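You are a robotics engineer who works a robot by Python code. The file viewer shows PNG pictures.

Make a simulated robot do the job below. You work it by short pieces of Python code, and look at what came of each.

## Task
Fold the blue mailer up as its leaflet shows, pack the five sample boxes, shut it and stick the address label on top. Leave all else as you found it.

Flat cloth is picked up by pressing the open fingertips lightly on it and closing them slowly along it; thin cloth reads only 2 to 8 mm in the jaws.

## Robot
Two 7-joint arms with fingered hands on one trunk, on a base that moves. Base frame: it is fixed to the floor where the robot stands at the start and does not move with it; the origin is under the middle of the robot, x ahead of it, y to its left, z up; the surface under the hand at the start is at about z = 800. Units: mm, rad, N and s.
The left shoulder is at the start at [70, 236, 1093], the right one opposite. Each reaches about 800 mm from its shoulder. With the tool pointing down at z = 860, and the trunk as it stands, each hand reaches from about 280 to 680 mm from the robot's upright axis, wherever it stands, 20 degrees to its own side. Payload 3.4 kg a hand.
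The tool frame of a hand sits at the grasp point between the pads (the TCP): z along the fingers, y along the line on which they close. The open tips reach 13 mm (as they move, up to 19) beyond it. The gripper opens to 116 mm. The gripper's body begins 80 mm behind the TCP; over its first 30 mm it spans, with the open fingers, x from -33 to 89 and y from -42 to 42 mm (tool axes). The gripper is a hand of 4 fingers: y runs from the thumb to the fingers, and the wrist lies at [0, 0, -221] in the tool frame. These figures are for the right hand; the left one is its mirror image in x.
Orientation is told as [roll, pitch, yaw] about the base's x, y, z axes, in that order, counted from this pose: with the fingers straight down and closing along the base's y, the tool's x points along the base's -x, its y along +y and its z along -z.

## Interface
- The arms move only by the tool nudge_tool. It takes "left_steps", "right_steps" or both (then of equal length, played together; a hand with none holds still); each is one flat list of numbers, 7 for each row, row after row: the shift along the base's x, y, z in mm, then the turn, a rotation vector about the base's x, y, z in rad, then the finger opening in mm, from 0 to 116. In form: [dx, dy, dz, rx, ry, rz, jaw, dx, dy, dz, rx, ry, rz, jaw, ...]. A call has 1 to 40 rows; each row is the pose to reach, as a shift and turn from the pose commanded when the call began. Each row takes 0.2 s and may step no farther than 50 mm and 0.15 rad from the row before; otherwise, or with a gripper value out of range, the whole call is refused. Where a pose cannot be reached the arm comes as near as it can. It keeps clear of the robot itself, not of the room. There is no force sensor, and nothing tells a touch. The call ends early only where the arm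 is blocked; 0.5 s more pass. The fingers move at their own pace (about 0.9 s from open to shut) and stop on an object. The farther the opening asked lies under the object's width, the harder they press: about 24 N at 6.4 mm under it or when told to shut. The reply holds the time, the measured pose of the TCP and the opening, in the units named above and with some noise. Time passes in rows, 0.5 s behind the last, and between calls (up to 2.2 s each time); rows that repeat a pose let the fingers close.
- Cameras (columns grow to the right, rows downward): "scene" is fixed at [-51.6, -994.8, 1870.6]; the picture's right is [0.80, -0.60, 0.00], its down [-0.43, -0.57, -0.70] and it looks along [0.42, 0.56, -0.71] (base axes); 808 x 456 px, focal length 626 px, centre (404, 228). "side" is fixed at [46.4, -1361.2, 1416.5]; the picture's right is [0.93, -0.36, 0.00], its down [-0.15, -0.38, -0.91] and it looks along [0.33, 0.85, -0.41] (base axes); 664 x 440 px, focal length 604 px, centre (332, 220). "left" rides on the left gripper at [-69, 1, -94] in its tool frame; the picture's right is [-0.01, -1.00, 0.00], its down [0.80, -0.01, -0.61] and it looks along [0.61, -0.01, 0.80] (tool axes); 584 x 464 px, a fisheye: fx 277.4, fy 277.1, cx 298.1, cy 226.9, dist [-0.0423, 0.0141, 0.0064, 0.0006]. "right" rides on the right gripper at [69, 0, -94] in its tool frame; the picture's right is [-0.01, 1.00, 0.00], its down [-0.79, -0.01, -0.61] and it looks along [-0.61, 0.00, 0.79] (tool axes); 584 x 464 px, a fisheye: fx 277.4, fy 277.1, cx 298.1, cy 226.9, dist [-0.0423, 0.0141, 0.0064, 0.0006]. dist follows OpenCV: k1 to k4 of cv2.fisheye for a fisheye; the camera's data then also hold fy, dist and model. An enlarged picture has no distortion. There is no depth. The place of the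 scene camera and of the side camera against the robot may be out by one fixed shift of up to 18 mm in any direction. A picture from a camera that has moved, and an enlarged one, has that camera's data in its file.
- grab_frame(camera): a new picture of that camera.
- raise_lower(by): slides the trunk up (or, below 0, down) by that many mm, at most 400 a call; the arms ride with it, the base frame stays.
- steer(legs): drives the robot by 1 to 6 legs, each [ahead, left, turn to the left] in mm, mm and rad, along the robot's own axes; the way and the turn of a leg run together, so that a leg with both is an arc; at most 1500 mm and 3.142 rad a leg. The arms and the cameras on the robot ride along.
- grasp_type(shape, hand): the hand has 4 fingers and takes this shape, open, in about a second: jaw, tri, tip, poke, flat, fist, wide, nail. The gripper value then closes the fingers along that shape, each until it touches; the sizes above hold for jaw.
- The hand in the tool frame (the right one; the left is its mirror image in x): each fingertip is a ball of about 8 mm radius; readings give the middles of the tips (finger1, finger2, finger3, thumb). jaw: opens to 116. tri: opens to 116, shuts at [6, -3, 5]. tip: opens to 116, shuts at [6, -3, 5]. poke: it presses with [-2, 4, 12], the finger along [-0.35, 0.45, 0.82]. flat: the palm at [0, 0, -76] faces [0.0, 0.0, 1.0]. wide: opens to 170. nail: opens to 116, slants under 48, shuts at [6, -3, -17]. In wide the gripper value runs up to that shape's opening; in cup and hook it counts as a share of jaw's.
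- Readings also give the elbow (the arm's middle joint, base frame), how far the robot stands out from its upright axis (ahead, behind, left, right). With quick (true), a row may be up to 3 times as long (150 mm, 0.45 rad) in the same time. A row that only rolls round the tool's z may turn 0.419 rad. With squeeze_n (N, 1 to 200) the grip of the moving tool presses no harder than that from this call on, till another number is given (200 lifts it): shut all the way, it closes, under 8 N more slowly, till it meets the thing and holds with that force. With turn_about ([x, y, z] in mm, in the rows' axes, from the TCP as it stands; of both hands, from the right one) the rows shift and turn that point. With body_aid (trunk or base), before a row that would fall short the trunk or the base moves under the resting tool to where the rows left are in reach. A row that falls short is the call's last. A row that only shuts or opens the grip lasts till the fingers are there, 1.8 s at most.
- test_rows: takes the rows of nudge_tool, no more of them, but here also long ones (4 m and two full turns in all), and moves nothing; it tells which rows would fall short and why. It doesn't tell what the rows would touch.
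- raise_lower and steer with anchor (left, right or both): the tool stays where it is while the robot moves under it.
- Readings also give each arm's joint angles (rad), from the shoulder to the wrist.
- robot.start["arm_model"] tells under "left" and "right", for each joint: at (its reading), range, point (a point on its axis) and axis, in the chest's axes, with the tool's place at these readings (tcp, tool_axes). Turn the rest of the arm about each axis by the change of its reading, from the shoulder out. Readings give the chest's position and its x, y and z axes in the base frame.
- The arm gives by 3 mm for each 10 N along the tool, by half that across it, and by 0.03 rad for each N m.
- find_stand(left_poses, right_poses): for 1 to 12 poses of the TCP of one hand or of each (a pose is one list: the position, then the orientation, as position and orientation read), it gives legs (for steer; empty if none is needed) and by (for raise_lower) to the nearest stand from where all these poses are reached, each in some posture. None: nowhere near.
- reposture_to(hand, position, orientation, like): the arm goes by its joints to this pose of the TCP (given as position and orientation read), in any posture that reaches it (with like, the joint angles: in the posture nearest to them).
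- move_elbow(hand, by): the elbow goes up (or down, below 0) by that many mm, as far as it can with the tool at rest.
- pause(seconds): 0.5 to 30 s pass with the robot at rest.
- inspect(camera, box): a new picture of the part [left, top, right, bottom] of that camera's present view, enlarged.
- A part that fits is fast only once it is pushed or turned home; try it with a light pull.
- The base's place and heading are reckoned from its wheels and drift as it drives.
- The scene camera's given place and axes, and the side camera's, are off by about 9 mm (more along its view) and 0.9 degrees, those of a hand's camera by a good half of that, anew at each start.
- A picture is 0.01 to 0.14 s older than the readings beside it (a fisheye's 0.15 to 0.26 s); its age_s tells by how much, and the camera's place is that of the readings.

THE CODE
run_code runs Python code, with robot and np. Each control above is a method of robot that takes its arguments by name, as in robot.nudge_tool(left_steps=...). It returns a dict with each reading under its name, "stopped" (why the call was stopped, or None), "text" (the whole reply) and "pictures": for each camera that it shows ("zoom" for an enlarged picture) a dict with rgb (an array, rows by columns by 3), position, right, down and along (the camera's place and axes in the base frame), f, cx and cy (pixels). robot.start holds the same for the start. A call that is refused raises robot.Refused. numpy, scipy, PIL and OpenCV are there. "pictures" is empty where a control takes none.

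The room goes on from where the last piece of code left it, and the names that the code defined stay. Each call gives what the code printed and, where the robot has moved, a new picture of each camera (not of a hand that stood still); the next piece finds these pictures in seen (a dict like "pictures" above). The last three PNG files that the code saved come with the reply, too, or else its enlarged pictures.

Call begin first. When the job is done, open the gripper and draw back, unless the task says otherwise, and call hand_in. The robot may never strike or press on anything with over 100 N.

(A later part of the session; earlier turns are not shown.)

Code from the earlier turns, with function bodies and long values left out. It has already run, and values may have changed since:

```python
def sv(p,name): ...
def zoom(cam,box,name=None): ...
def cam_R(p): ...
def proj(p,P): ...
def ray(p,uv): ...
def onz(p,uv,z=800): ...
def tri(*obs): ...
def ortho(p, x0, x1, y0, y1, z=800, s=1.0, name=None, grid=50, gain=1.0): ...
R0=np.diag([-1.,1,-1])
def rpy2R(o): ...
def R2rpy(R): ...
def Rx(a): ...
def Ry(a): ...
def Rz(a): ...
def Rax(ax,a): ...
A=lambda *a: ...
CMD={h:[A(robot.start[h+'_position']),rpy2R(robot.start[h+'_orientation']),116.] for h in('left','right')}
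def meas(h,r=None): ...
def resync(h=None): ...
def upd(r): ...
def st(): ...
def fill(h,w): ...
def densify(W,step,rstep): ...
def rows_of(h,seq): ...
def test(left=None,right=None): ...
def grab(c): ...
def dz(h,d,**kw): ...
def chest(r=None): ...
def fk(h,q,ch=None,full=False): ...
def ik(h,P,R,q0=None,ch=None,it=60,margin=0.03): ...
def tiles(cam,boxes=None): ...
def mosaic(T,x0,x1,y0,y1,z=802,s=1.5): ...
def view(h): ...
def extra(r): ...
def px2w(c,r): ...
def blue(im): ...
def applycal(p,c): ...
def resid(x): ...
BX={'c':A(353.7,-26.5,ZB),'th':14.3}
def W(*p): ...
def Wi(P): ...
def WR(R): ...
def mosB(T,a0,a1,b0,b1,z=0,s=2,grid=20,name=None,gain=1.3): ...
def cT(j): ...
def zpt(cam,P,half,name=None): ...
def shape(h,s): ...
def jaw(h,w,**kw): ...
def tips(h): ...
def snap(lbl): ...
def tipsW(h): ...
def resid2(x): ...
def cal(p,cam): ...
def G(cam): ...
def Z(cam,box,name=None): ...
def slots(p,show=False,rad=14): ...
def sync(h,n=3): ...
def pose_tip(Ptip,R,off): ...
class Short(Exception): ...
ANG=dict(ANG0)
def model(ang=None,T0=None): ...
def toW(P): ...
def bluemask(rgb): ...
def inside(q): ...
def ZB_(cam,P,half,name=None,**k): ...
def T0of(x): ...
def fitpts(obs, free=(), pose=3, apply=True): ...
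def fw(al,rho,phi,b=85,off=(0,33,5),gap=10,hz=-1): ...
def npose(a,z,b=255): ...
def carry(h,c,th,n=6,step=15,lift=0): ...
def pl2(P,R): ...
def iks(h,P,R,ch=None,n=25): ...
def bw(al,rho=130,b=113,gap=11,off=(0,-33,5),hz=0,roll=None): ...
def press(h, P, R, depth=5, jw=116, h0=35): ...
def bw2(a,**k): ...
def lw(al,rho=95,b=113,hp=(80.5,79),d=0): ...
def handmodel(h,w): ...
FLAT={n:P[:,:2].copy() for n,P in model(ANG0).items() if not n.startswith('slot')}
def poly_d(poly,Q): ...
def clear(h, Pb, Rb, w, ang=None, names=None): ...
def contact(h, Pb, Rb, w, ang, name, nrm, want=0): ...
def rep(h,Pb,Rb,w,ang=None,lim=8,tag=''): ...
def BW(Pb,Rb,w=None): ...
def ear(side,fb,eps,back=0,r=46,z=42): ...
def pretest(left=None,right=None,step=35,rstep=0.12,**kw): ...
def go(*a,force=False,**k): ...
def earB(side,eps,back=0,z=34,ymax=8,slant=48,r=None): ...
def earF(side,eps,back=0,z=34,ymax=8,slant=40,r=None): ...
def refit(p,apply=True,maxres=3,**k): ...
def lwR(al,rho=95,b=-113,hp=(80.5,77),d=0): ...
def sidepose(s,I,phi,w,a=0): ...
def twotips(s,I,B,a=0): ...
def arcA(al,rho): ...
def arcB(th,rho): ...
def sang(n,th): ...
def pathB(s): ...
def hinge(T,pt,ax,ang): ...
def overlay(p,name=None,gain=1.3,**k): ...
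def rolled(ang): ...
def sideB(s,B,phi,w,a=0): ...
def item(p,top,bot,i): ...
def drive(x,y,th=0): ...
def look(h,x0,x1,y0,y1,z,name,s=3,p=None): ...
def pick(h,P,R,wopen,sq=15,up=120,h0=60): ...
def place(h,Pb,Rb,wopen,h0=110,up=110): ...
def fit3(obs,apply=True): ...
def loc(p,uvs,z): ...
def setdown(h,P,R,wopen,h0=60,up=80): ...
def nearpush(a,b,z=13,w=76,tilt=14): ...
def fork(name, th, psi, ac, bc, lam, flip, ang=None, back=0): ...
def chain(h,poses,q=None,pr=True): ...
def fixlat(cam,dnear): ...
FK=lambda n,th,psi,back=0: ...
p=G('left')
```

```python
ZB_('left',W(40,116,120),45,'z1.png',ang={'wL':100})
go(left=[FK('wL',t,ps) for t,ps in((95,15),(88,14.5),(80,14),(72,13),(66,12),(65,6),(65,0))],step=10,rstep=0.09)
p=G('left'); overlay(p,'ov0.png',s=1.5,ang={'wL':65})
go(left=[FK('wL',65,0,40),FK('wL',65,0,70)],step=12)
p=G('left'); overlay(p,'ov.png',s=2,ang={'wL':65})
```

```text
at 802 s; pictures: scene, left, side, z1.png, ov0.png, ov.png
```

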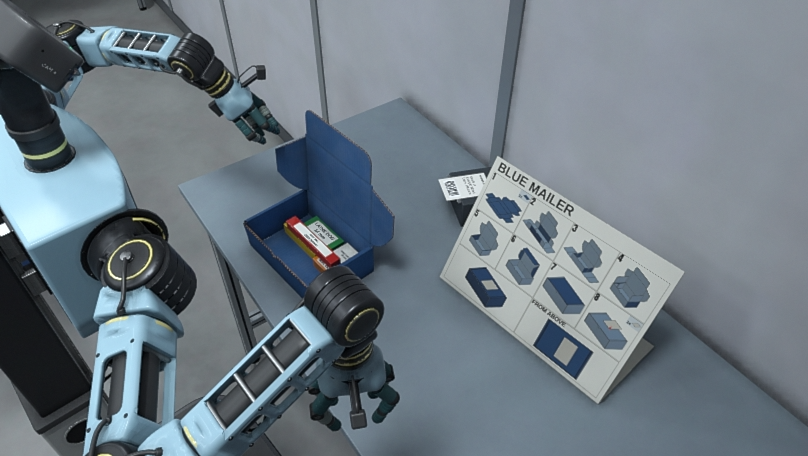

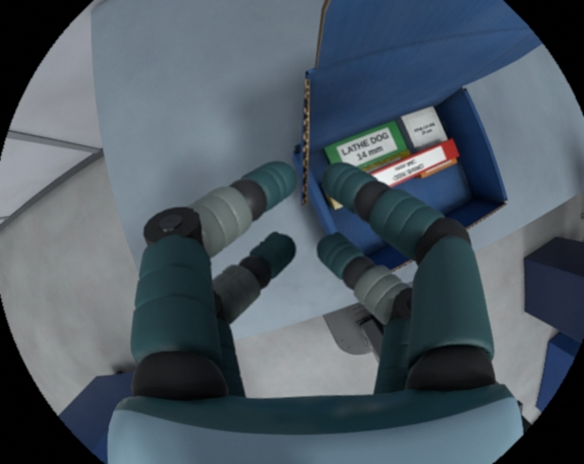

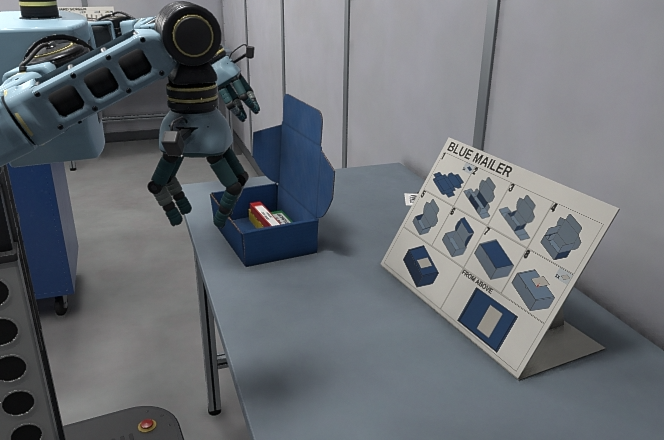

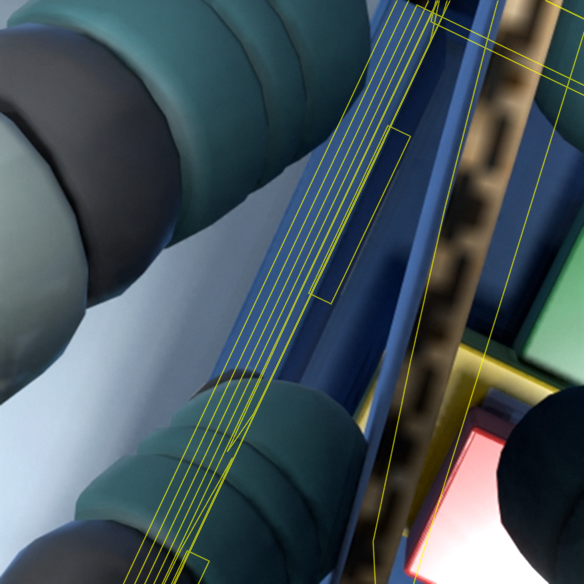

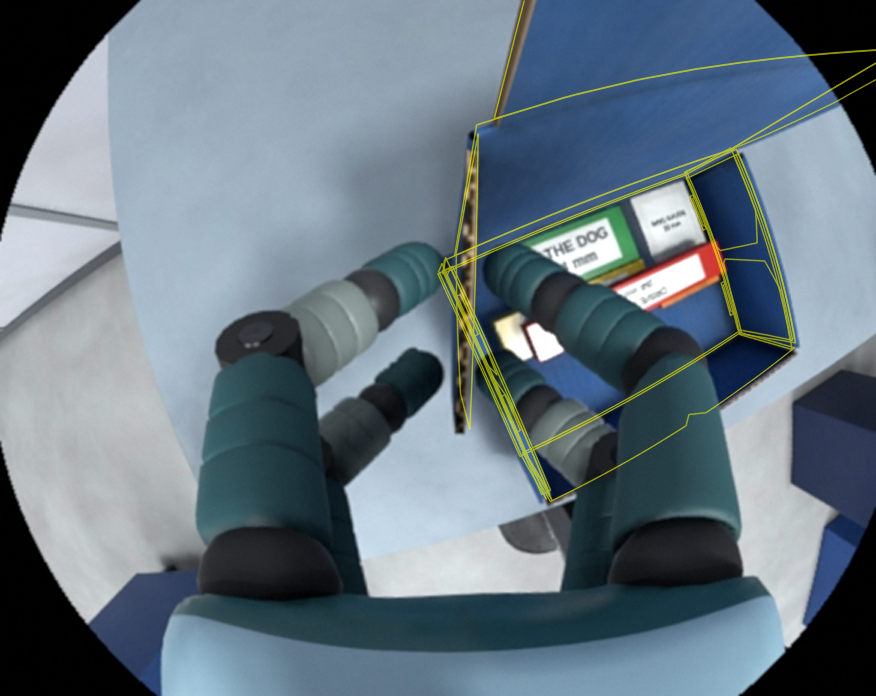

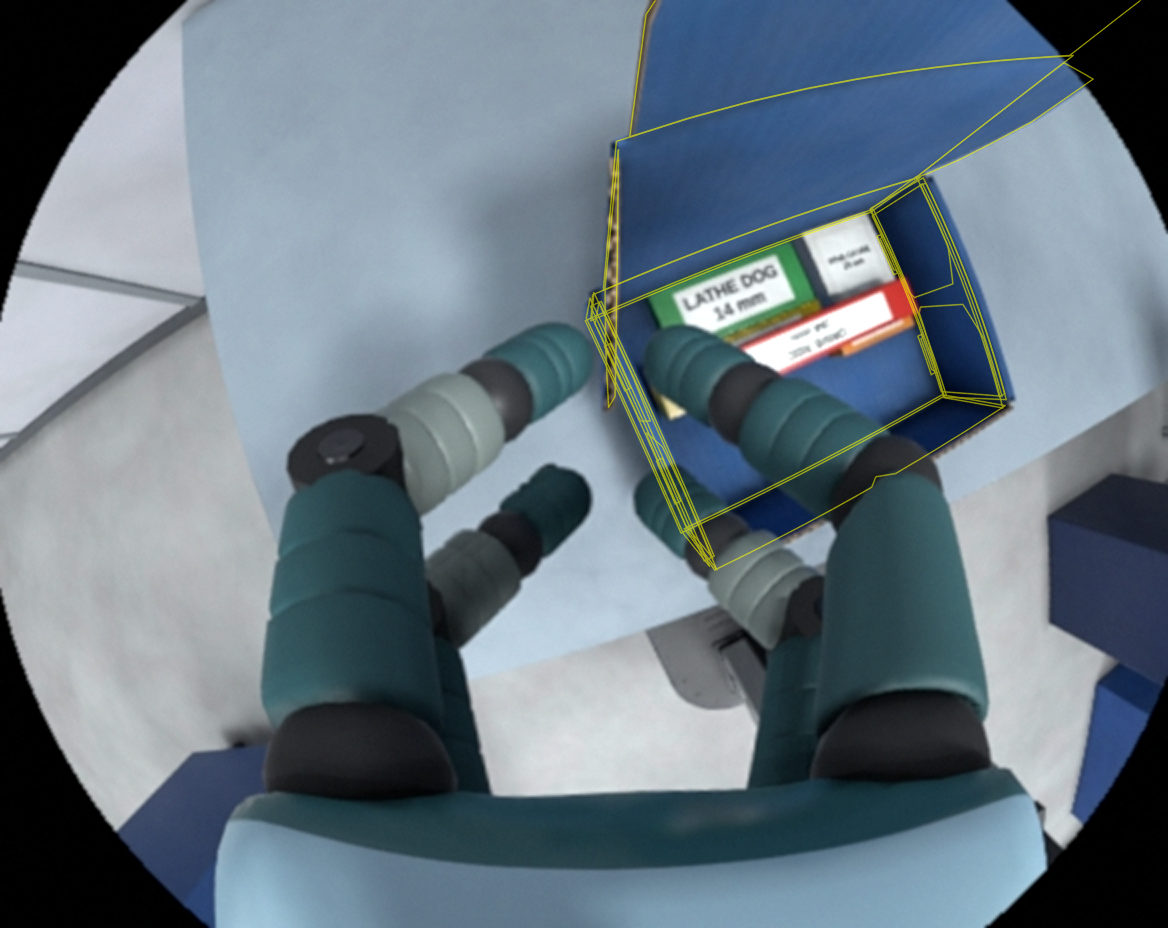

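```python
ANG['wL']=65
go(left=[FK('wL',65,0,130),(A(280,120,1130),Rz(0)@R0)],step=30)
for flip in(1,-1):
    P,R=fork('wR',0,0,277,157,35,flip); print(flip,np.round(P+R@A(69,0,-94)))
fr=[f for f in(1,-1) if abs((lambda P,R:(P+R@A(69,0,-94))[1])(*fork('wR',0,0,277,157,35,f)))<200][0]
FKR=lambda th,psi,back=0: BW(*fork('wR',th,psi,277,157,35,fr,back=back))
for th,psi in((0,0),(50,15),(100,16)):
    P,R=fork('wR',th,psi,277,157,35,fr); rep('right',P,R,10,{'wR':th},lim=15,tag=f'th{th} wrist {np.round(P+R@A(0,0,-221))}')
chain('right',[FKR(0,0,150)[:2],FKR(0,0)[:2],FKR(50,15)[:2],FKR(100,16)[:2]],A(1.4,0.73,-1.2,1.1,-1.2,1.6,2.0))
st()
```

```text
1 [  99. -270.  235.]
-1 [ 105. -157.  313.]
th0 wrist [ 110. -286.  378.] [  96. -160.  197.] {'wR': (3.5, 'tip')}
th50 wrist [ -38. -197.  390.] [  62. -143.  200.] {'lid': (14.7, 'tip'), 'wR': (-1.0, 'tip', [266.0, -175.0])}
th100 wrist [-46. -52. 391.] [  53. -108.  201.] {'lid': (11.2, 'tip'), 'wR': (-1.3, 'tip', [288.0, -138.0])}
[ 466. -377. 1122.] [ 2.11  0.64 -2.54  0.96 -0.18  1.5   2.97] e 0.163 elb [ 203. -524. 1331.]
[ 453. -291.  999.] [ 1.96  0.58 -2.54  1.25 -0.13  1.05  2.97] e 0.135 elb [ 222. -511. 1301.]
[ 418. -276. 1002.] [ 2.29  0.71 -2.54  2.09  1.36 -0.55  2.56] e 0.0 elb [ 174. -543. 1358.]
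[ 408. -241. 1003.] [ 0.88  0.41 -0.99  1.95  0.45 -1.98  2.97] e 0.056 elb [ 202. -462. 1079.]
left [ 280.7  119.2 1132. ] rpy [-0.3 -0.1  0.1] w 10.5 err [ 0.7 -0.8  2. ] [-0.3 -0.1  0.1] q [ 1.6   1.18 -1.19  2.12 -1.34  1.9  -0.62] elb [  88.  335. 1248.]
right [ 131.  -646.  1101.7] rpy [ 0.1  0.1 62.6] w 39.4 err [-0.4 -0.4  2. ] [-0.1  0.   0. ] q [ 1.83  2.26 -1.38  2.22 -1.46  1.98  0.49] elb [-148. -621. 1197.]
t 803.7 base [-86.9, -152.6, 0.044] chest z 1232.2 stopped None
at 804 s; pictures: scene, left, side
```

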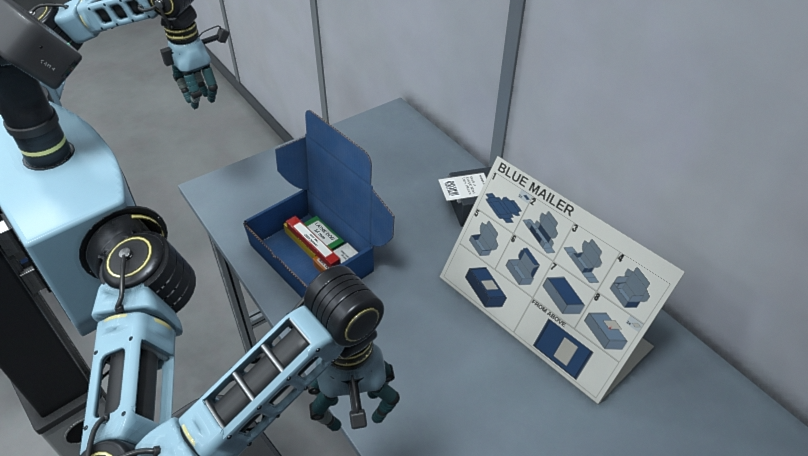

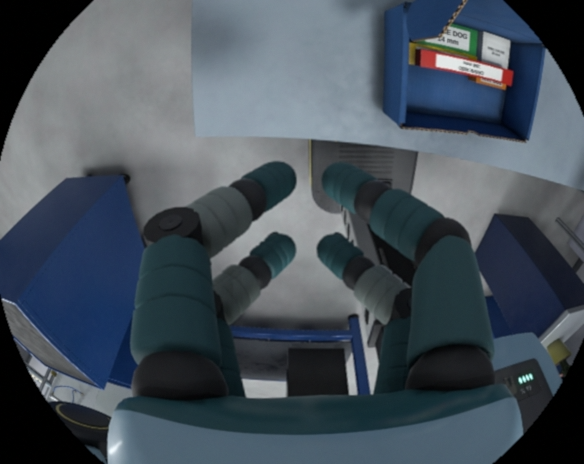

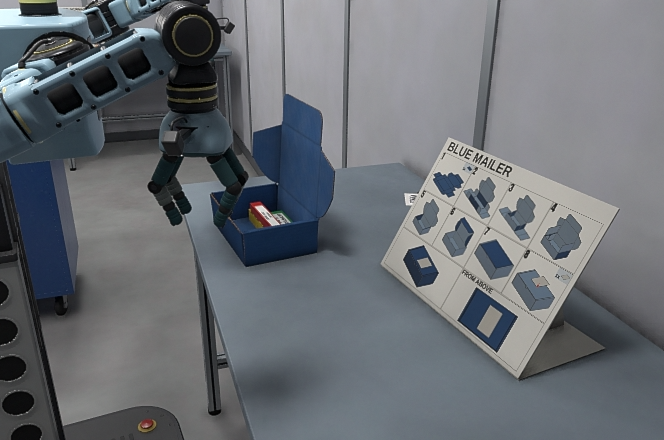

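```python
chain('right',[FKR(0,0,150)[:2],FKR(0,0)[:2],FKR(50,15)[:2],FKR(100,16)[:2]],A(1.4,0.73,-1.2,1.1,-1.2,1.6,-2.7))
jaw('right',10)
go(right=[(A(260,-520,1130),Rz(120)@R0),(A(330,-460,1140),Rz(190)@R0),(A(370,-450,1140),Rz(255)@R0)],rstep=0.14); st()
go(right=[FKR(0,0,150)],step=30)
go(right=[FKR(0,0,70)],step=25)
go(right=[FKR(0,0,40)],step=12); st()
p=G('right'); overlay(p,'ov.png',s=2)
```

```text
[ 466. -377. 1122.] [ 1.47  0.84 -1.16  1.14 -1.16  1.72 -2.72] e 0.001 elb [ 197. -562. 1224.]
[ 453. -291.  999.] [ 1.24  0.79 -1.23  1.34 -1.24  1.39 -2.65] e 0.0 elb [ 198. -551. 1174.]
[ 418. -276. 1002.] [ 1.28  1.01 -1.38  2.1  -2.04  1.15 -0.86] e 0.001 elb [ 160. -593. 1189.]
[ 408. -241. 1003.] [ 1.3   0.52 -1.41  1.93 -2.31  1.82  0.16] e 0.0 elb [ 236. -485. 1169.]
of 26 rows: ['right hand would fall short: row 25, 26 (row 25: joint 2, 7 at its end (1 is at the shoulder); short by 2.0 mm and 0.838 rad; another posture of the arm reaches the last pose; with body_aid the robot looks for a place from which the rows are in reach)']
Traceback (most recent call last):
  File "code126", line 3, in <module>
    go(right=[(A(260,-520,1130),Rz(120)@R0),(A(330,-460,1140),Rz(190)@R0),(A(370,-450,1140),Rz(255)@R0)],rstep=0.14); st()
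    ~~^^^^^^^^^^^^^^^^^^^^^^^^^^^^^^^^^^^^^^^^^^^^^^^^^^^^^^^^^^^^^^^^^^^^^^^^^^^^^^^^^^^^^^^^^^^^^^^^^^^^^^^^^^^^^^
  File "code50", line 11, in go
    if bad: print('of',n,'rows:',bad); raise Short('test failed, nothing moved')
                                       ^^^^^^^^^^^^^^^^^^^^^^^^^^^^^^^^^^^^^^^^^
Short: test failed, nothing moved
at 805 s; pictures: scene, right, side
```

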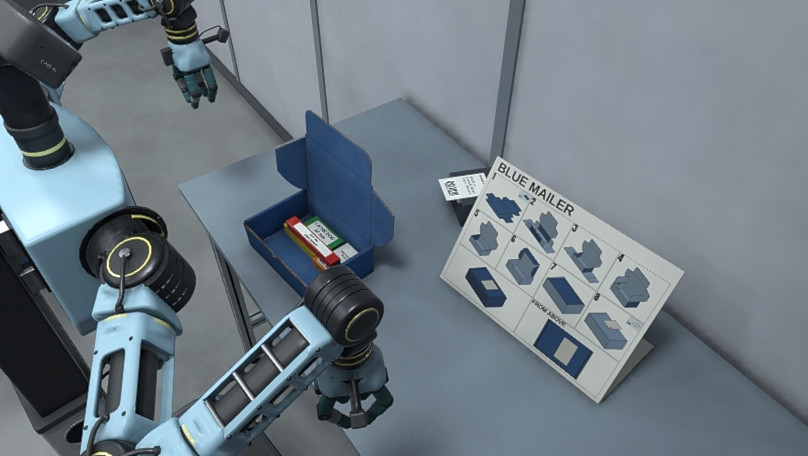

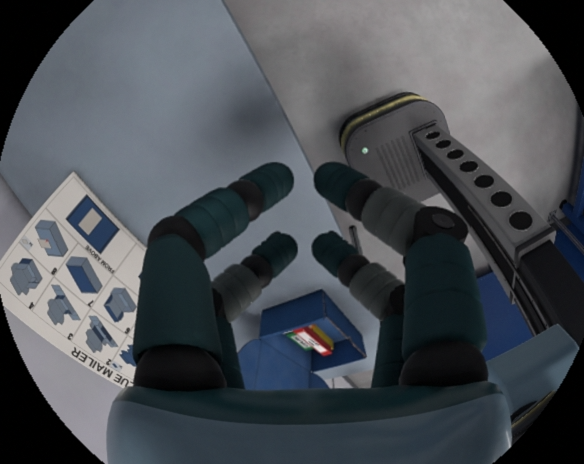

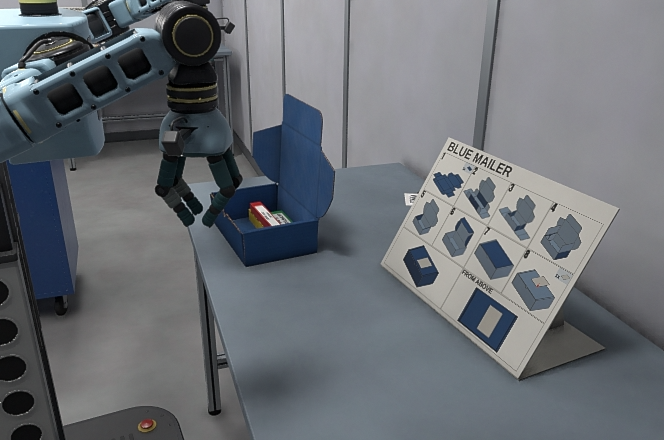

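```python
go(right=[(A(300,-440,1140),Rz(90)@R0)],rstep=0.14); st()
chain('right',[(A(330,-440,1140),Rz(y)@R0) for y in(130,180,220,255)])
```

```text
left [ 280.5  119.6 1132.1] rpy [-0.2 -0.1 -0.1] w 10.5 err [ 0.5 -0.4  2.1] [-0.2 -0.1 -0.1] q [ 1.6   1.17 -1.18  2.12 -1.34  1.91 -0.62] elb [  91.  333. 1247.]
right [ 297.3 -439.6 1139.3] rpy [-0.1  0.  89.6] w 10.3 err [-2.7  0.4 -0.7] [-0.  -0.1 -0.4] q [ 1.66  1.32 -1.22  2.11 -1.32  1.93  0.88] elb [  94. -637. 1250.]
t 807.4 base [-86.9, -152.6, 0.044] chest z 1230.8 stopped None
[ 330. -440. 1140.] [ 1.63  1.23 -1.22  1.97 -1.39  1.94  0.12] e 0.001 elb [ 117. -626. 1248.]
[ 330. -440. 1140.] [ 1.61  1.23 -1.19  1.97 -1.39  1.94 -0.75] e 0.001 elb [ 117. -626. 1246.]
[ 330. -440. 1140.] [ 1.59  1.22 -1.17  1.97 -1.4   1.95 -1.45] e 0.0 elb [ 118. -625. 1245.]
[ 330. -440. 1140.] [ 1.57  1.22 -1.16  1.97 -1.4   1.95 -2.06] e 0.0 elb [ 119. -625. 1243.]
at 807 s; pictures: scene, right, side
```

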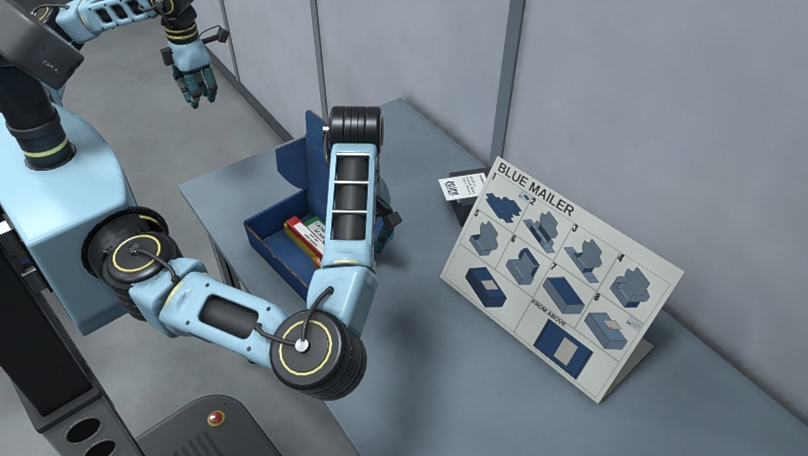

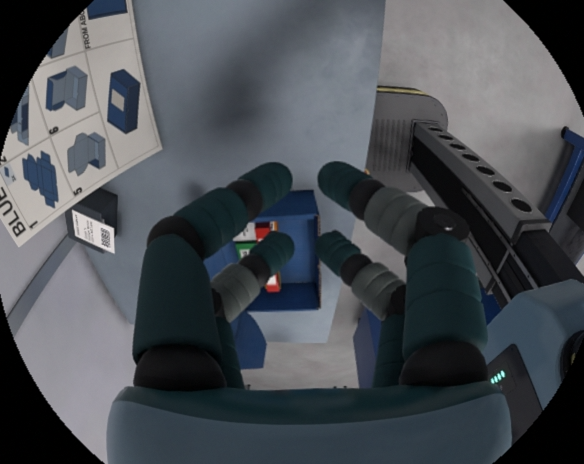

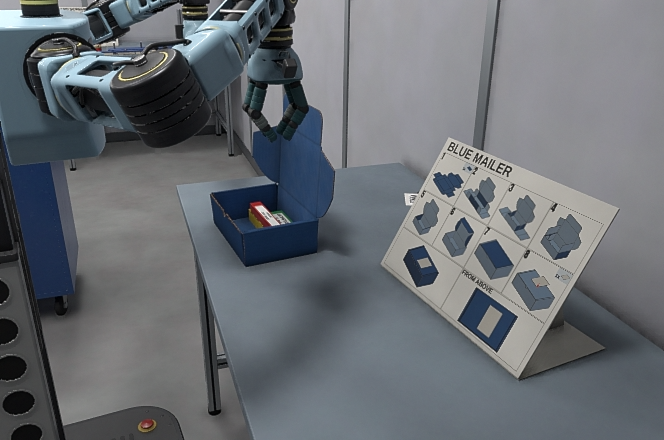

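```python
go(right=[(A(330,-440,1140),Rz(180)@R0)],rstep=0.14)
go(right=[(A(370,-445,1140),Rz(255)@R0)],rstep=0.14)
go(right=[FKR(0,0,150)],step=30)
go(right=[FKR(0,0,70)],step=25)
go(right=[FKR(0,0,40)],step=12); st()
p=G('right'); overlay(p,'ov.png',s=2)
```

```text
left [ 281.8  120.6 1129.6] rpy [-0.2 -0.1 -0.1] w 10.5 err [ 1.8  0.6 -0.4] [-0.2 -0.1 -0.1] q [ 1.6   1.18 -1.19  2.13 -1.34  1.9  -0.62] elb [  91.  335. 1244.]
right [ 454.  -311.3 1032.1] rpy [ -6.1  34.7 -91.4] w 10.3 err [-2.3  2.7  0.2] [-0.1  0.3 -0.2] q [ 1.26  0.84 -1.16  1.36 -1.24  1.48 -2.63] elb [ 197. -565. 1181.]
t 817.0 base [-86.9, -152.6, 0.044] chest z 1233.1 stopped None
at 817 s; pictures: scene, right, side, ov.png
```

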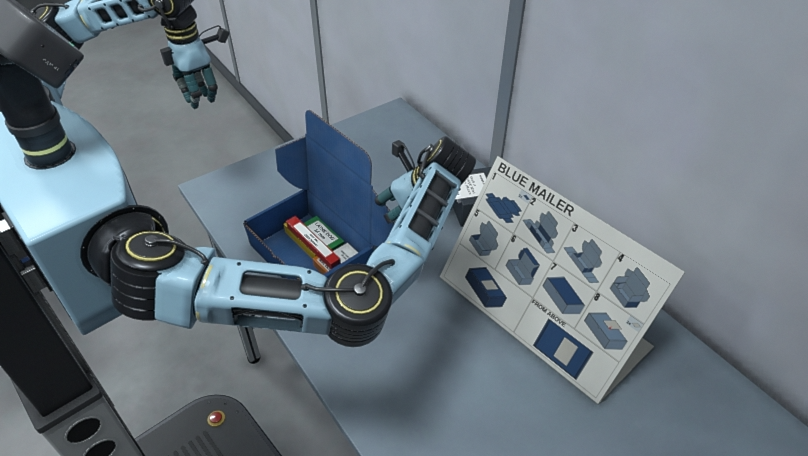

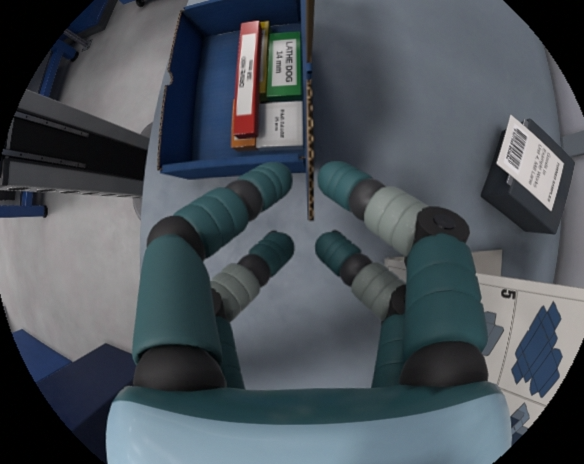

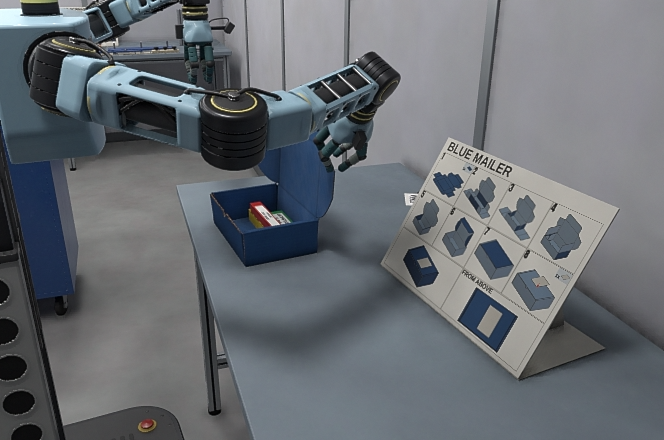

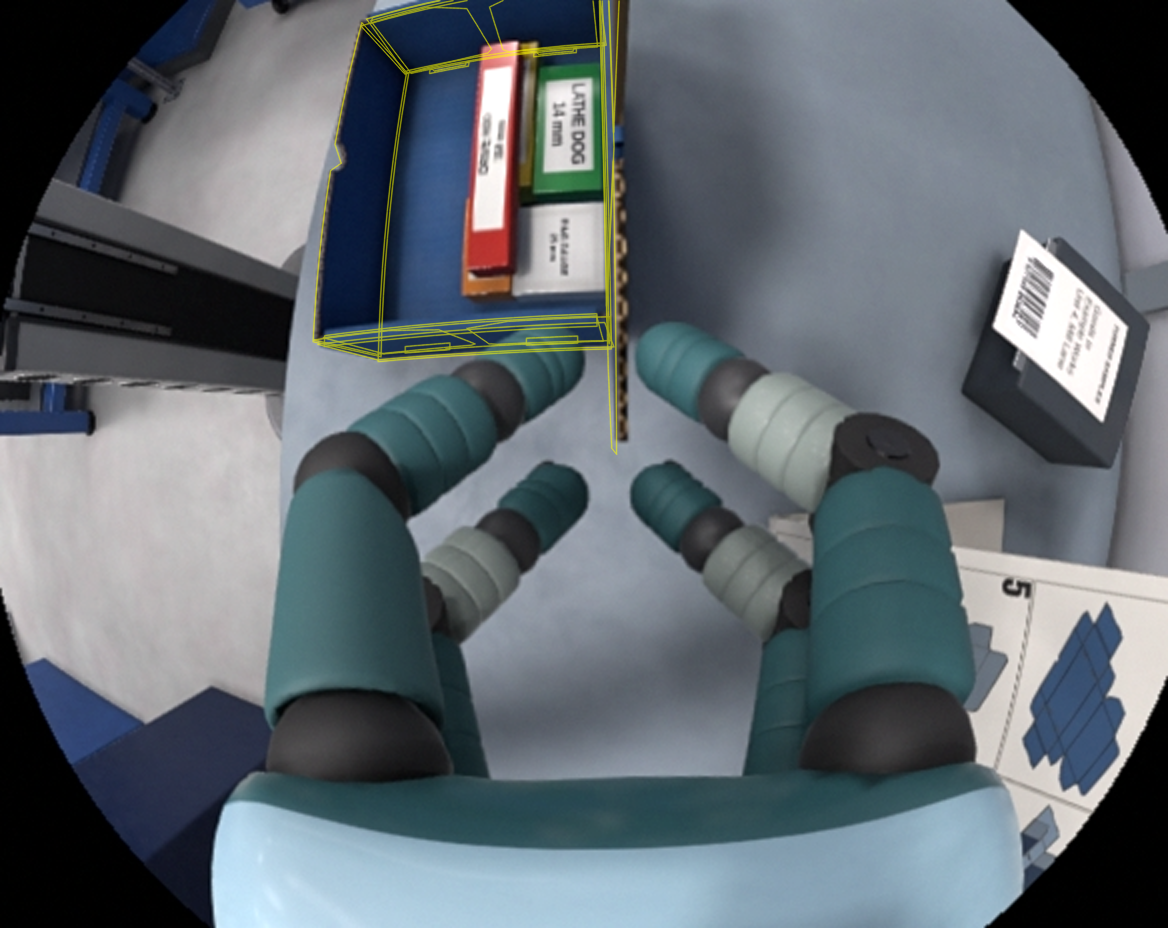

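```python
BX['c']=W(0.5,2,0); sync('right',3)
go(right=[FKR(0,0,38)],step=8); print(np.round(meas('right')[0]-CMD['right'][0],1))
go(right=[FKR(0,0)],step=8)
go(right=[FKR(0,11)]+[FKR(t,12+min(t,30)/9) for t in range(5,51,5)],step=10,rstep=0.09)
p=G('right'); overlay(p,'ov0.png',s=1.5,ang={'wR':50})
go(right=[FKR(t,15.5) for t in range(55,101,5)],step=10,rstep=0.09); st()
p=G('right'); overlay(p,'ov.png',s=2,ang={'wR':100})
```

```text
[ 0.5 -2.7  0.9]
left [ 280.2  120.1 1128.8] rpy [-0.3 -0.1 -0.1] w 10.5 err [ 0.2  0.1 -1.2] [-0.3 -0.1 -0.1] q [ 1.6   1.18 -1.18  2.13 -1.34  1.91 -0.62] elb [  90.  336. 1246.]
right [ 409.7 -240.  1003.4] rpy [  2.8  30.9 158.4] w 10.5 err [ 1.2 -1.   0.6] [-0.4 -0.1  0.2] q [ 1.33  0.53 -1.44  1.95 -2.29  1.82  0.18] elb [ 239. -488. 1176.]
t 828.6 base [-86.9, -152.6, 0.044] chest z 1230.8 stopped None
at 829 s; pictures: scene, right, side, ov0.png, ov.png
```

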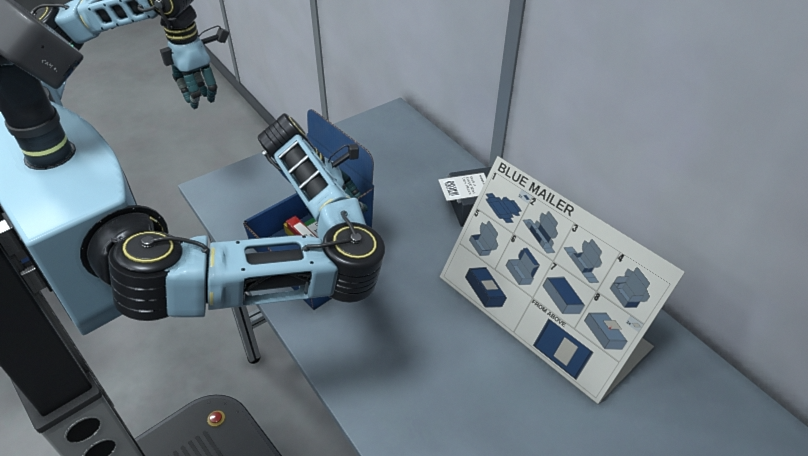

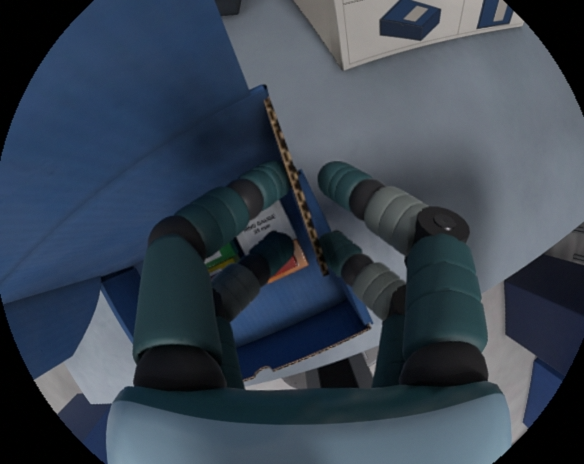

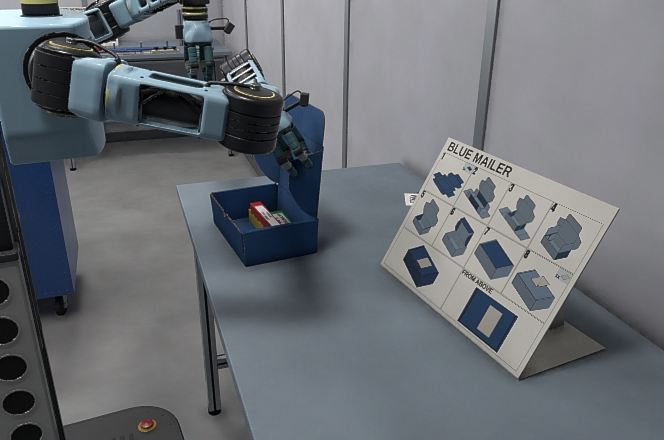

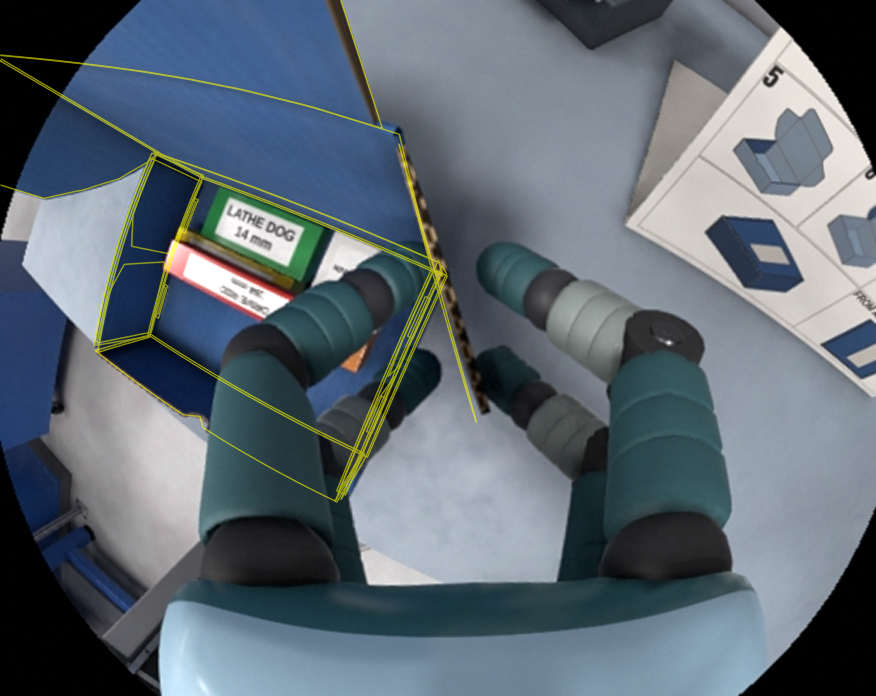

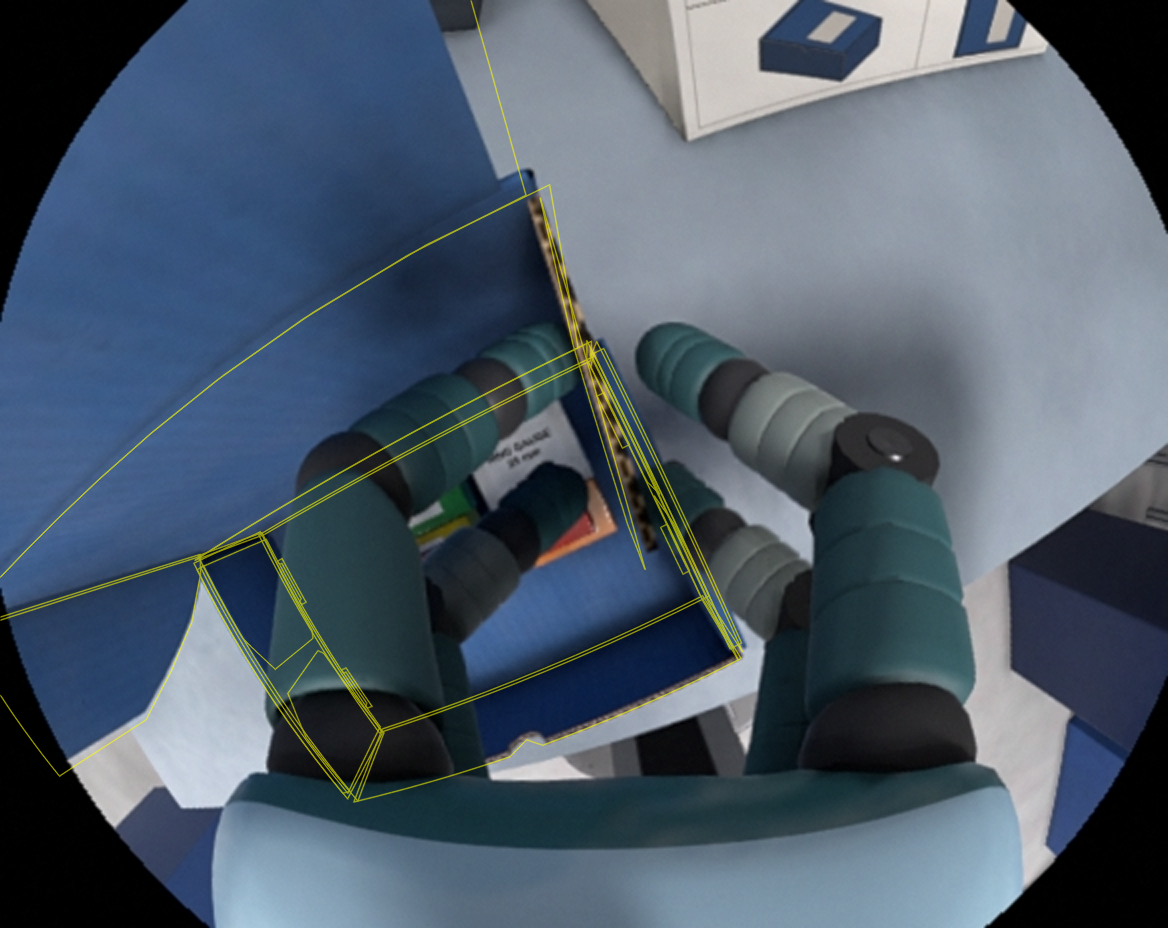

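```python
go(right=[FKR(101,18)],step=5,rstep=0.05)
go(right=[FKR(t,ps) for t,ps in((95,16),(88,15),(80,14),(72,13),(66,12),(65,6),(65,0))],step=10,rstep=0.09)
go(right=[FKR(65,0,40),FKR(65,0,70)],step=12)
p=G('right'); overlay(p,'ov.png',s=2,ang={'wR':65})
```

```text
at 835 s; pictures: scene, right, side, ov.png
```

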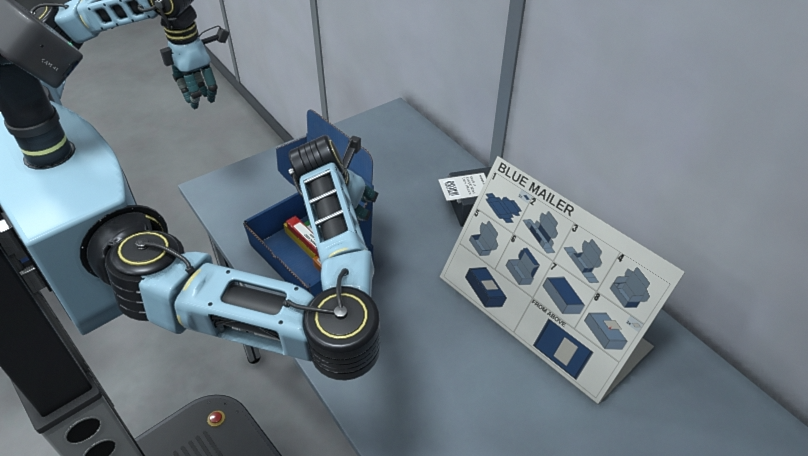

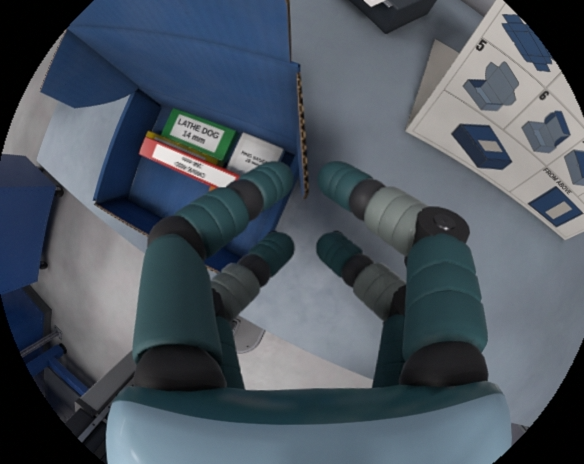

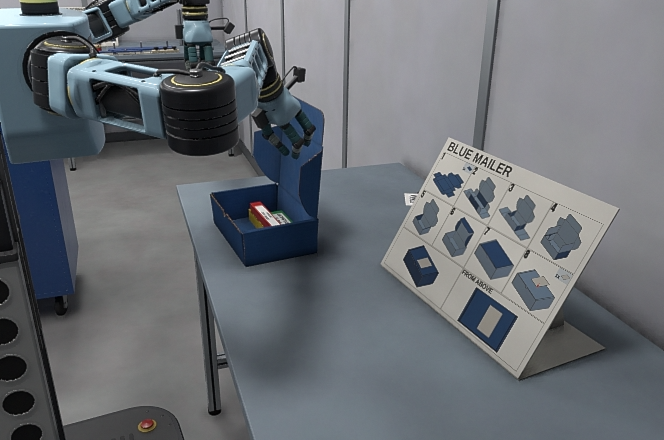

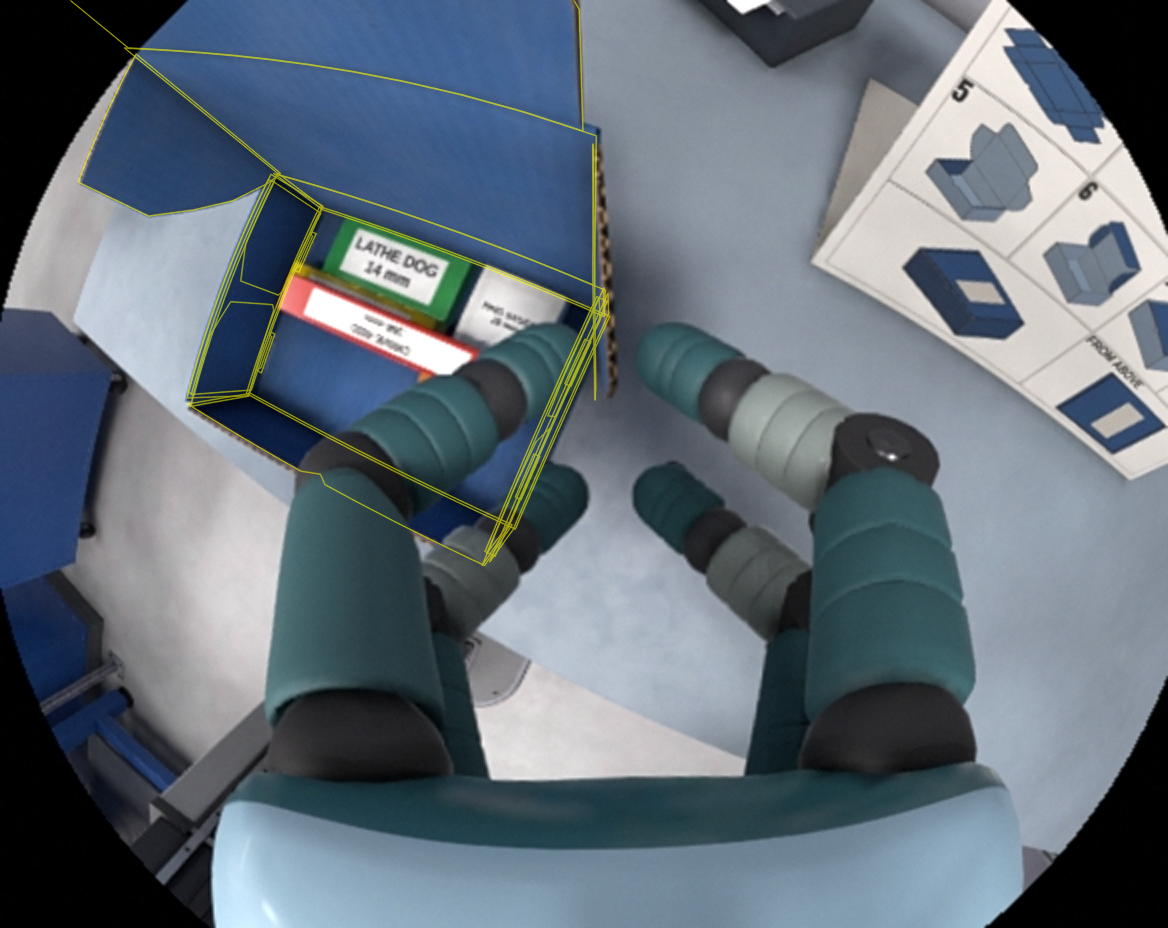

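```python
ANG['wR']=62
def forkT(s,th,psi,r,b,lam,flip,ang=None,back=0):
    g=dict(ang or {}); g['tuck']=th; model(g); T=model.Ts['tuck']
    z=A(-np.sin(np.radians(lam)),-s*np.cos(np.radians(lam)),0); y=A(0,0,1.)*flip; x=np.cross(y,z)
    Rf=Ry(-psi)@np.c_[x,y,z]
    P=T[:3,:3]@(A(321+r,s*b,-1.5)-Rf[:,2]*(4.6+back))+T[:3,3]
    return P,T[:3,:3]@Rf
for lam in(30,40,50):
  for b in(30,45,60):
    for flip in(1,):
        P,R=forkT(1,0,0,43,b,lam,flip); c0=clear('left',P,R,10); C,Rr,L=handmodel('left',10)
        P,R=forkT(1,106,18,43,b,lam,flip); c=clear('left',P,R,10,{'tuck':106})
        # non-tip clearance to the tuck itself
        T=model.Ts['tuck']; Q=(C@R.T+P-T[:3,3])@T[:3,:3]; d=np.hypot(poly_d(FLAT['tuck'],Q[:,:2]),np.maximum(np.abs(Q[:,2]+1.5)-1.5,0))-Rr; m=np.isin(L,['tip','dist'],invert=True)
        print(lam,b,flip,'tuck(non tip)',round(d[m].min(),1),L[m][d[m].argmin()],{n:(round(v[0],1),str(v[1])) for n,v in c.items() if v[0]<25 and n!='tuck'},'cam',np.round(P+R@A(-69,0,-94)),'wrist',np.round(P+R@A(0,0,-221)))
```

```text
30 30 1 tuck(non tip) 4.0 body {'lid': (10.0, 'dist'), 'wL': (-10.2, 'body')} cam [ 66. 150. 234.] wrist [-42. 225. 174.]
30 45 1 tuck(non tip) 15.8 prox {'lid': (10.0, 'dist'), 'wL': (-11.6, 'body')} cam [ 66. 165. 234.] wrist [-42. 240. 174.]
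30 60 1 tuck(non tip) 19.3 prox {'lid': (10.0, 'dist'), 'wL': (-10.5, 'prox')} cam [ 66. 180. 234.] wrist [-42. 255. 174.]
40 30 1 tuck(non tip) 10.4 body {'lid': (12.5, 'tip'), 'wL': (-2.7, 'cam')} cam [ 47. 150. 224.] wrist [-70. 203. 158.]
40 45 1 tuck(non tip) 15.2 prox {'lid': (12.5, 'tip'), 'wL': (-4.9, 'body')} cam [ 47. 165. 224.] wrist [-70. 218. 158.]
40 60 1 tuck(non tip) 18.5 prox {'lid': (12.5, 'tip'), 'wL': (-12.5, 'body')} cam [ 47. 180. 224.] wrist [-70. 233. 158.]
50 30 1 tuck(non tip) 14.7 prox {'lid': (14.4, 'tip'), 'wL': (-7.2, 'cam')} cam [ 29. 146. 214.] wrist [-94. 175. 144.]
50 45 1 tuck(non tip) 15.5 prox {'lid': (14.4, 'tip'), 'wL': (1.7, 'cam')} cam [ 29. 161. 214.] wrist [-94. 190. 144.]
50 60 1 tuck(non tip) 18.2 prox {'lid': (14.4, 'tip'), 'wL': (-0.5, 'body')} cam [ 29. 176. 214.] wrist [-94. 205. 144.]
at 835 s; pictures: none, as the robot has not moved
```

```python
for lam in(40,45,50):
  for b in(0,15,30):
    for flip in(-1,):
        C,Rr,L=handmodel('left',8)
        P,R=forkT(1,106,18,43,b,lam,flip); c=clear('left',P,R,8,{'tuck':106})
        T=model.Ts['tuck']; Q=(C@R.T+P-T[:3,3])@T[:3,:3]; d=np.hypot(poly_d(FLAT['tuck'],Q[:,:2]),np.maximum(np.abs(Q[:,2]+1.5)-1.5,0))-Rr; m=np.isin(L,['tip','dist'],invert=True)
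        print(lam,b,flip,'tuck(non tip)',round(d[m].min(),1),L[m][d[m].argmin()],{n:(round(v[0],1),str(v[1])) for n,v in c.items() if v[0]<25 and n!='tuck'},'cam',np.round(P+R@A(-69,0,-94)),'wrist',np.round(P+R@A(0,0,-221)))
for q7 in(-2,0.5,2):
    print(q7); chain('left',[BW(*forkT(1,th,ps,43,20,45,-1))[:2] for th,ps in((0,0),(30,16),(60,17),(85,18),(106,18))],A(1.5,0.7,-1.3,1.3,-1.2,1.5,q7))
```

```text
40 0 -1 tuck(non tip) -2.0 aux {'lid': (13.1, 'tip'), 'wL': (13.7, 'aux')} cam [-45.  31. 172.] wrist [-70. 173. 158.]
40 15 -1 tuck(non tip) 4.6 body {'lid': (13.1, 'tip'), 'wL': (4.6, 'aux')} cam [-45.  46. 172.] wrist [-70. 188. 158.]
40 30 -1 tuck(non tip) 10.4 body {'lid': (13.1, 'tip'), 'wL': (-3.8, 'aux')} cam [-45.  61. 172.] wrist [-70. 203. 158.]
45 0 -1 tuck(non tip) 4.8 aux {'lid': (14.0, 'tip'), 'wL': (23.0, 'aux')} cam [-47.  21. 171.] wrist [-82. 160. 151.]
45 15 -1 tuck(non tip) 9.9 body {'lid': (14.0, 'tip'), 'wL': (14.4, 'aux')} cam [-47.  36. 171.] wrist [-82. 175. 151.]
45 30 -1 tuck(non tip) 12.8 prox {'lid': (14.0, 'tip'), 'wL': (3.7, 'aux')} cam [-47.  51. 171.] wrist [-82. 190. 151.]
50 0 -1 tuck(non tip) 11.3 aux {'F': (20.0, 'wrist'), 'lid': (15.0, 'tip'), 'eFL': (21.5, 'wrist'), 'sL': (18.5, 'wrist'), 'bL': (18.2, 'wrist'), 'iL': (21.1, 'wrist')} cam [-48.  11. 170.] wrist [-94. 145. 144.]
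50 15 -1 tuck(non tip) 14.2 prox {'lid': (15.0, 'tip'), 'sL': (23.6, 'wrist'), 'bL': (23.6, 'wrist'), 'wL': (23.1, 'aux')} cam [-48.  26. 170.] wrist [-94. 160. 144.]
50 30 -1 tuck(non tip) 14.2 prox {'lid': (15.0, 'tip'), 'wL': (11.9, 'aux')} cam [-48.  41. 170.] wrist [-94. 175. 144.]
-2
[ 453. -106. 1085.] [ 1.37  0.54 -1.22  1.32 -1.17  1.28 -2.42] e 0.0 elb [ 209.  217. 1192.]
[ 429. -107. 1081.] [ 1.24  0.9  -1.31  2.03 -1.89  0.65 -2.3 ] e 0.0 elb [ 144.  294. 1178.]
[ 411. -108. 1065.] [ 0.65  0.91 -1.01  2.2  -2.83  0.44 -2.2 ] e 0.0 elb [  85.  295. 1092.]
[ 404. -108. 1046.] [ 0.12  0.65 -0.66  2.06 -2.83  0.03 -2.97] e 0.003 elb [  12.  241. 1008.]
[ 404. -108. 1029.] [ 0.35  0.74 -0.9   1.77 -2.83 -0.46 -2.97] e 0.209 elb [  54.  259. 1034.]
0.5
[ 453. -106. 1085.] [ 1.27  0.51 -1.07  1.32 -1.28  1.36 -2.4 ] e 0.0 elb [ 209.  210. 1172.]
[ 429. -107. 1081.] [ 1.07  0.86 -1.12  2.03 -1.93  0.75 -2.35] e 0.001 elb [ 140.  287. 1149.]
[ 411. -108. 1065.] [ 0.65  0.91 -1.01  2.2  -2.83  0.44 -2.2 ] e 0.0 elb [  85.  295. 1092.]
[ 404. -108. 1046.] [ 0.12  0.65 -0.66  2.06 -2.83  0.03 -2.97] e 0.003 elb [  12.  241. 1008.]
[ 404. -108. 1029.] [ 0.35  0.74 -0.9   1.77 -2.83 -0.46 -2.97] e 0.209 elb [  54.  259. 1034.]
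2
[ 453. -106. 1085.] [ 2.11  0.36 -2.54  1.36  0.26  0.9   2.97] e 0.156 elb [ 202.  180. 1347.]
[ 429. -107. 1081.] [ 2.23  0.66 -2.45  2.03  0.08 -0.04  2.53] e 0.0 elb [ 156.  249. 1355.]
[ 411. -108. 1065.] [ 1.74  0.89 -2.18  2.2  -0.55 -0.53  2.31] e 0.0 elb [ 151.  295. 1248.]
[ 404. -108. 1046.] [ 1.41  0.85 -2.12  2.06 -1.21 -0.83  2.35] e 0.0 elb [ 155.  285. 1185.]
[ 404. -108. 1029.] [ 1.26  0.71 -2.14  1.79 -1.57 -1.1   2.36] e 0.0 elb [ 170.  257. 1149.]
at 835 s; pictures: none, as the robot has not moved
```

```python
go(right=[FKR(65,0,140),(A(270,-440,1130),Rz(180)@R0)],step=30)
FT=lambda th,psi,back=0: BW(*forkT(1,th,psi,43,15,46,-1,back=back))
q=A(1.5,0.6,-1.3,1.3,1.9,-1.3,0.7)
qa=chain('left',[FT(0,0,120)[:2]],q)
chain('left',[FT(th,ps)[:2] for th,ps in((0,0),(15,16),(30,16),(45,16),(60,17),(75,17),(90,18),(106,18))],qa)
```

```text
[ 457.  -28. 1172.] [ 1.55  0.65 -1.21  1.22  2.1  -1.51  0.67] e 0.001 elb [ 197.  242. 1237.]
[ 453. -111. 1086.] [ 1.41  0.54 -1.29  1.31  2.01 -1.26  0.72] e 0.0 elb [ 212.  214. 1201.]
[ 440. -112. 1085.] [ 1.37  0.8  -1.35  1.83  1.59 -0.82  0.78] e 0.0 elb [ 170.  273. 1197.]
[ 429. -112. 1081.] [ 1.33  0.89 -1.41  2.03  1.22 -0.63  0.92] e 0.0 elb [ 150.  291. 1191.]
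[ 419. -113. 1074.] [ 1.18  0.95 -1.39  2.16  0.68 -0.52  1.13] e 0.0 elb [ 130.  301. 1168.]
[ 411. -113. 1065.] [ 0.87  0.95 -1.26  2.21  0.08 -0.45  1.28] e 0.0 elb [ 105.  301. 1123.]
[ 406. -113. 1054.] [ 0.5   0.87 -1.03  2.15 -0.48 -0.32  1.38] e 0.001 elb [  68.  285. 1069.]
[ 403. -113. 1042.] [-0.    0.48 -0.54  2.01 -1.12  0.12  1.39] e 0.0 elb [-12. 201. 982.]
[ 404. -113. 1029.] [-0.14  0.03 -0.22  1.78 -1.07  0.66  0.84] e 0.0 elb [-40.  90. 958.]
at 837 s; pictures: scene, right, side
```

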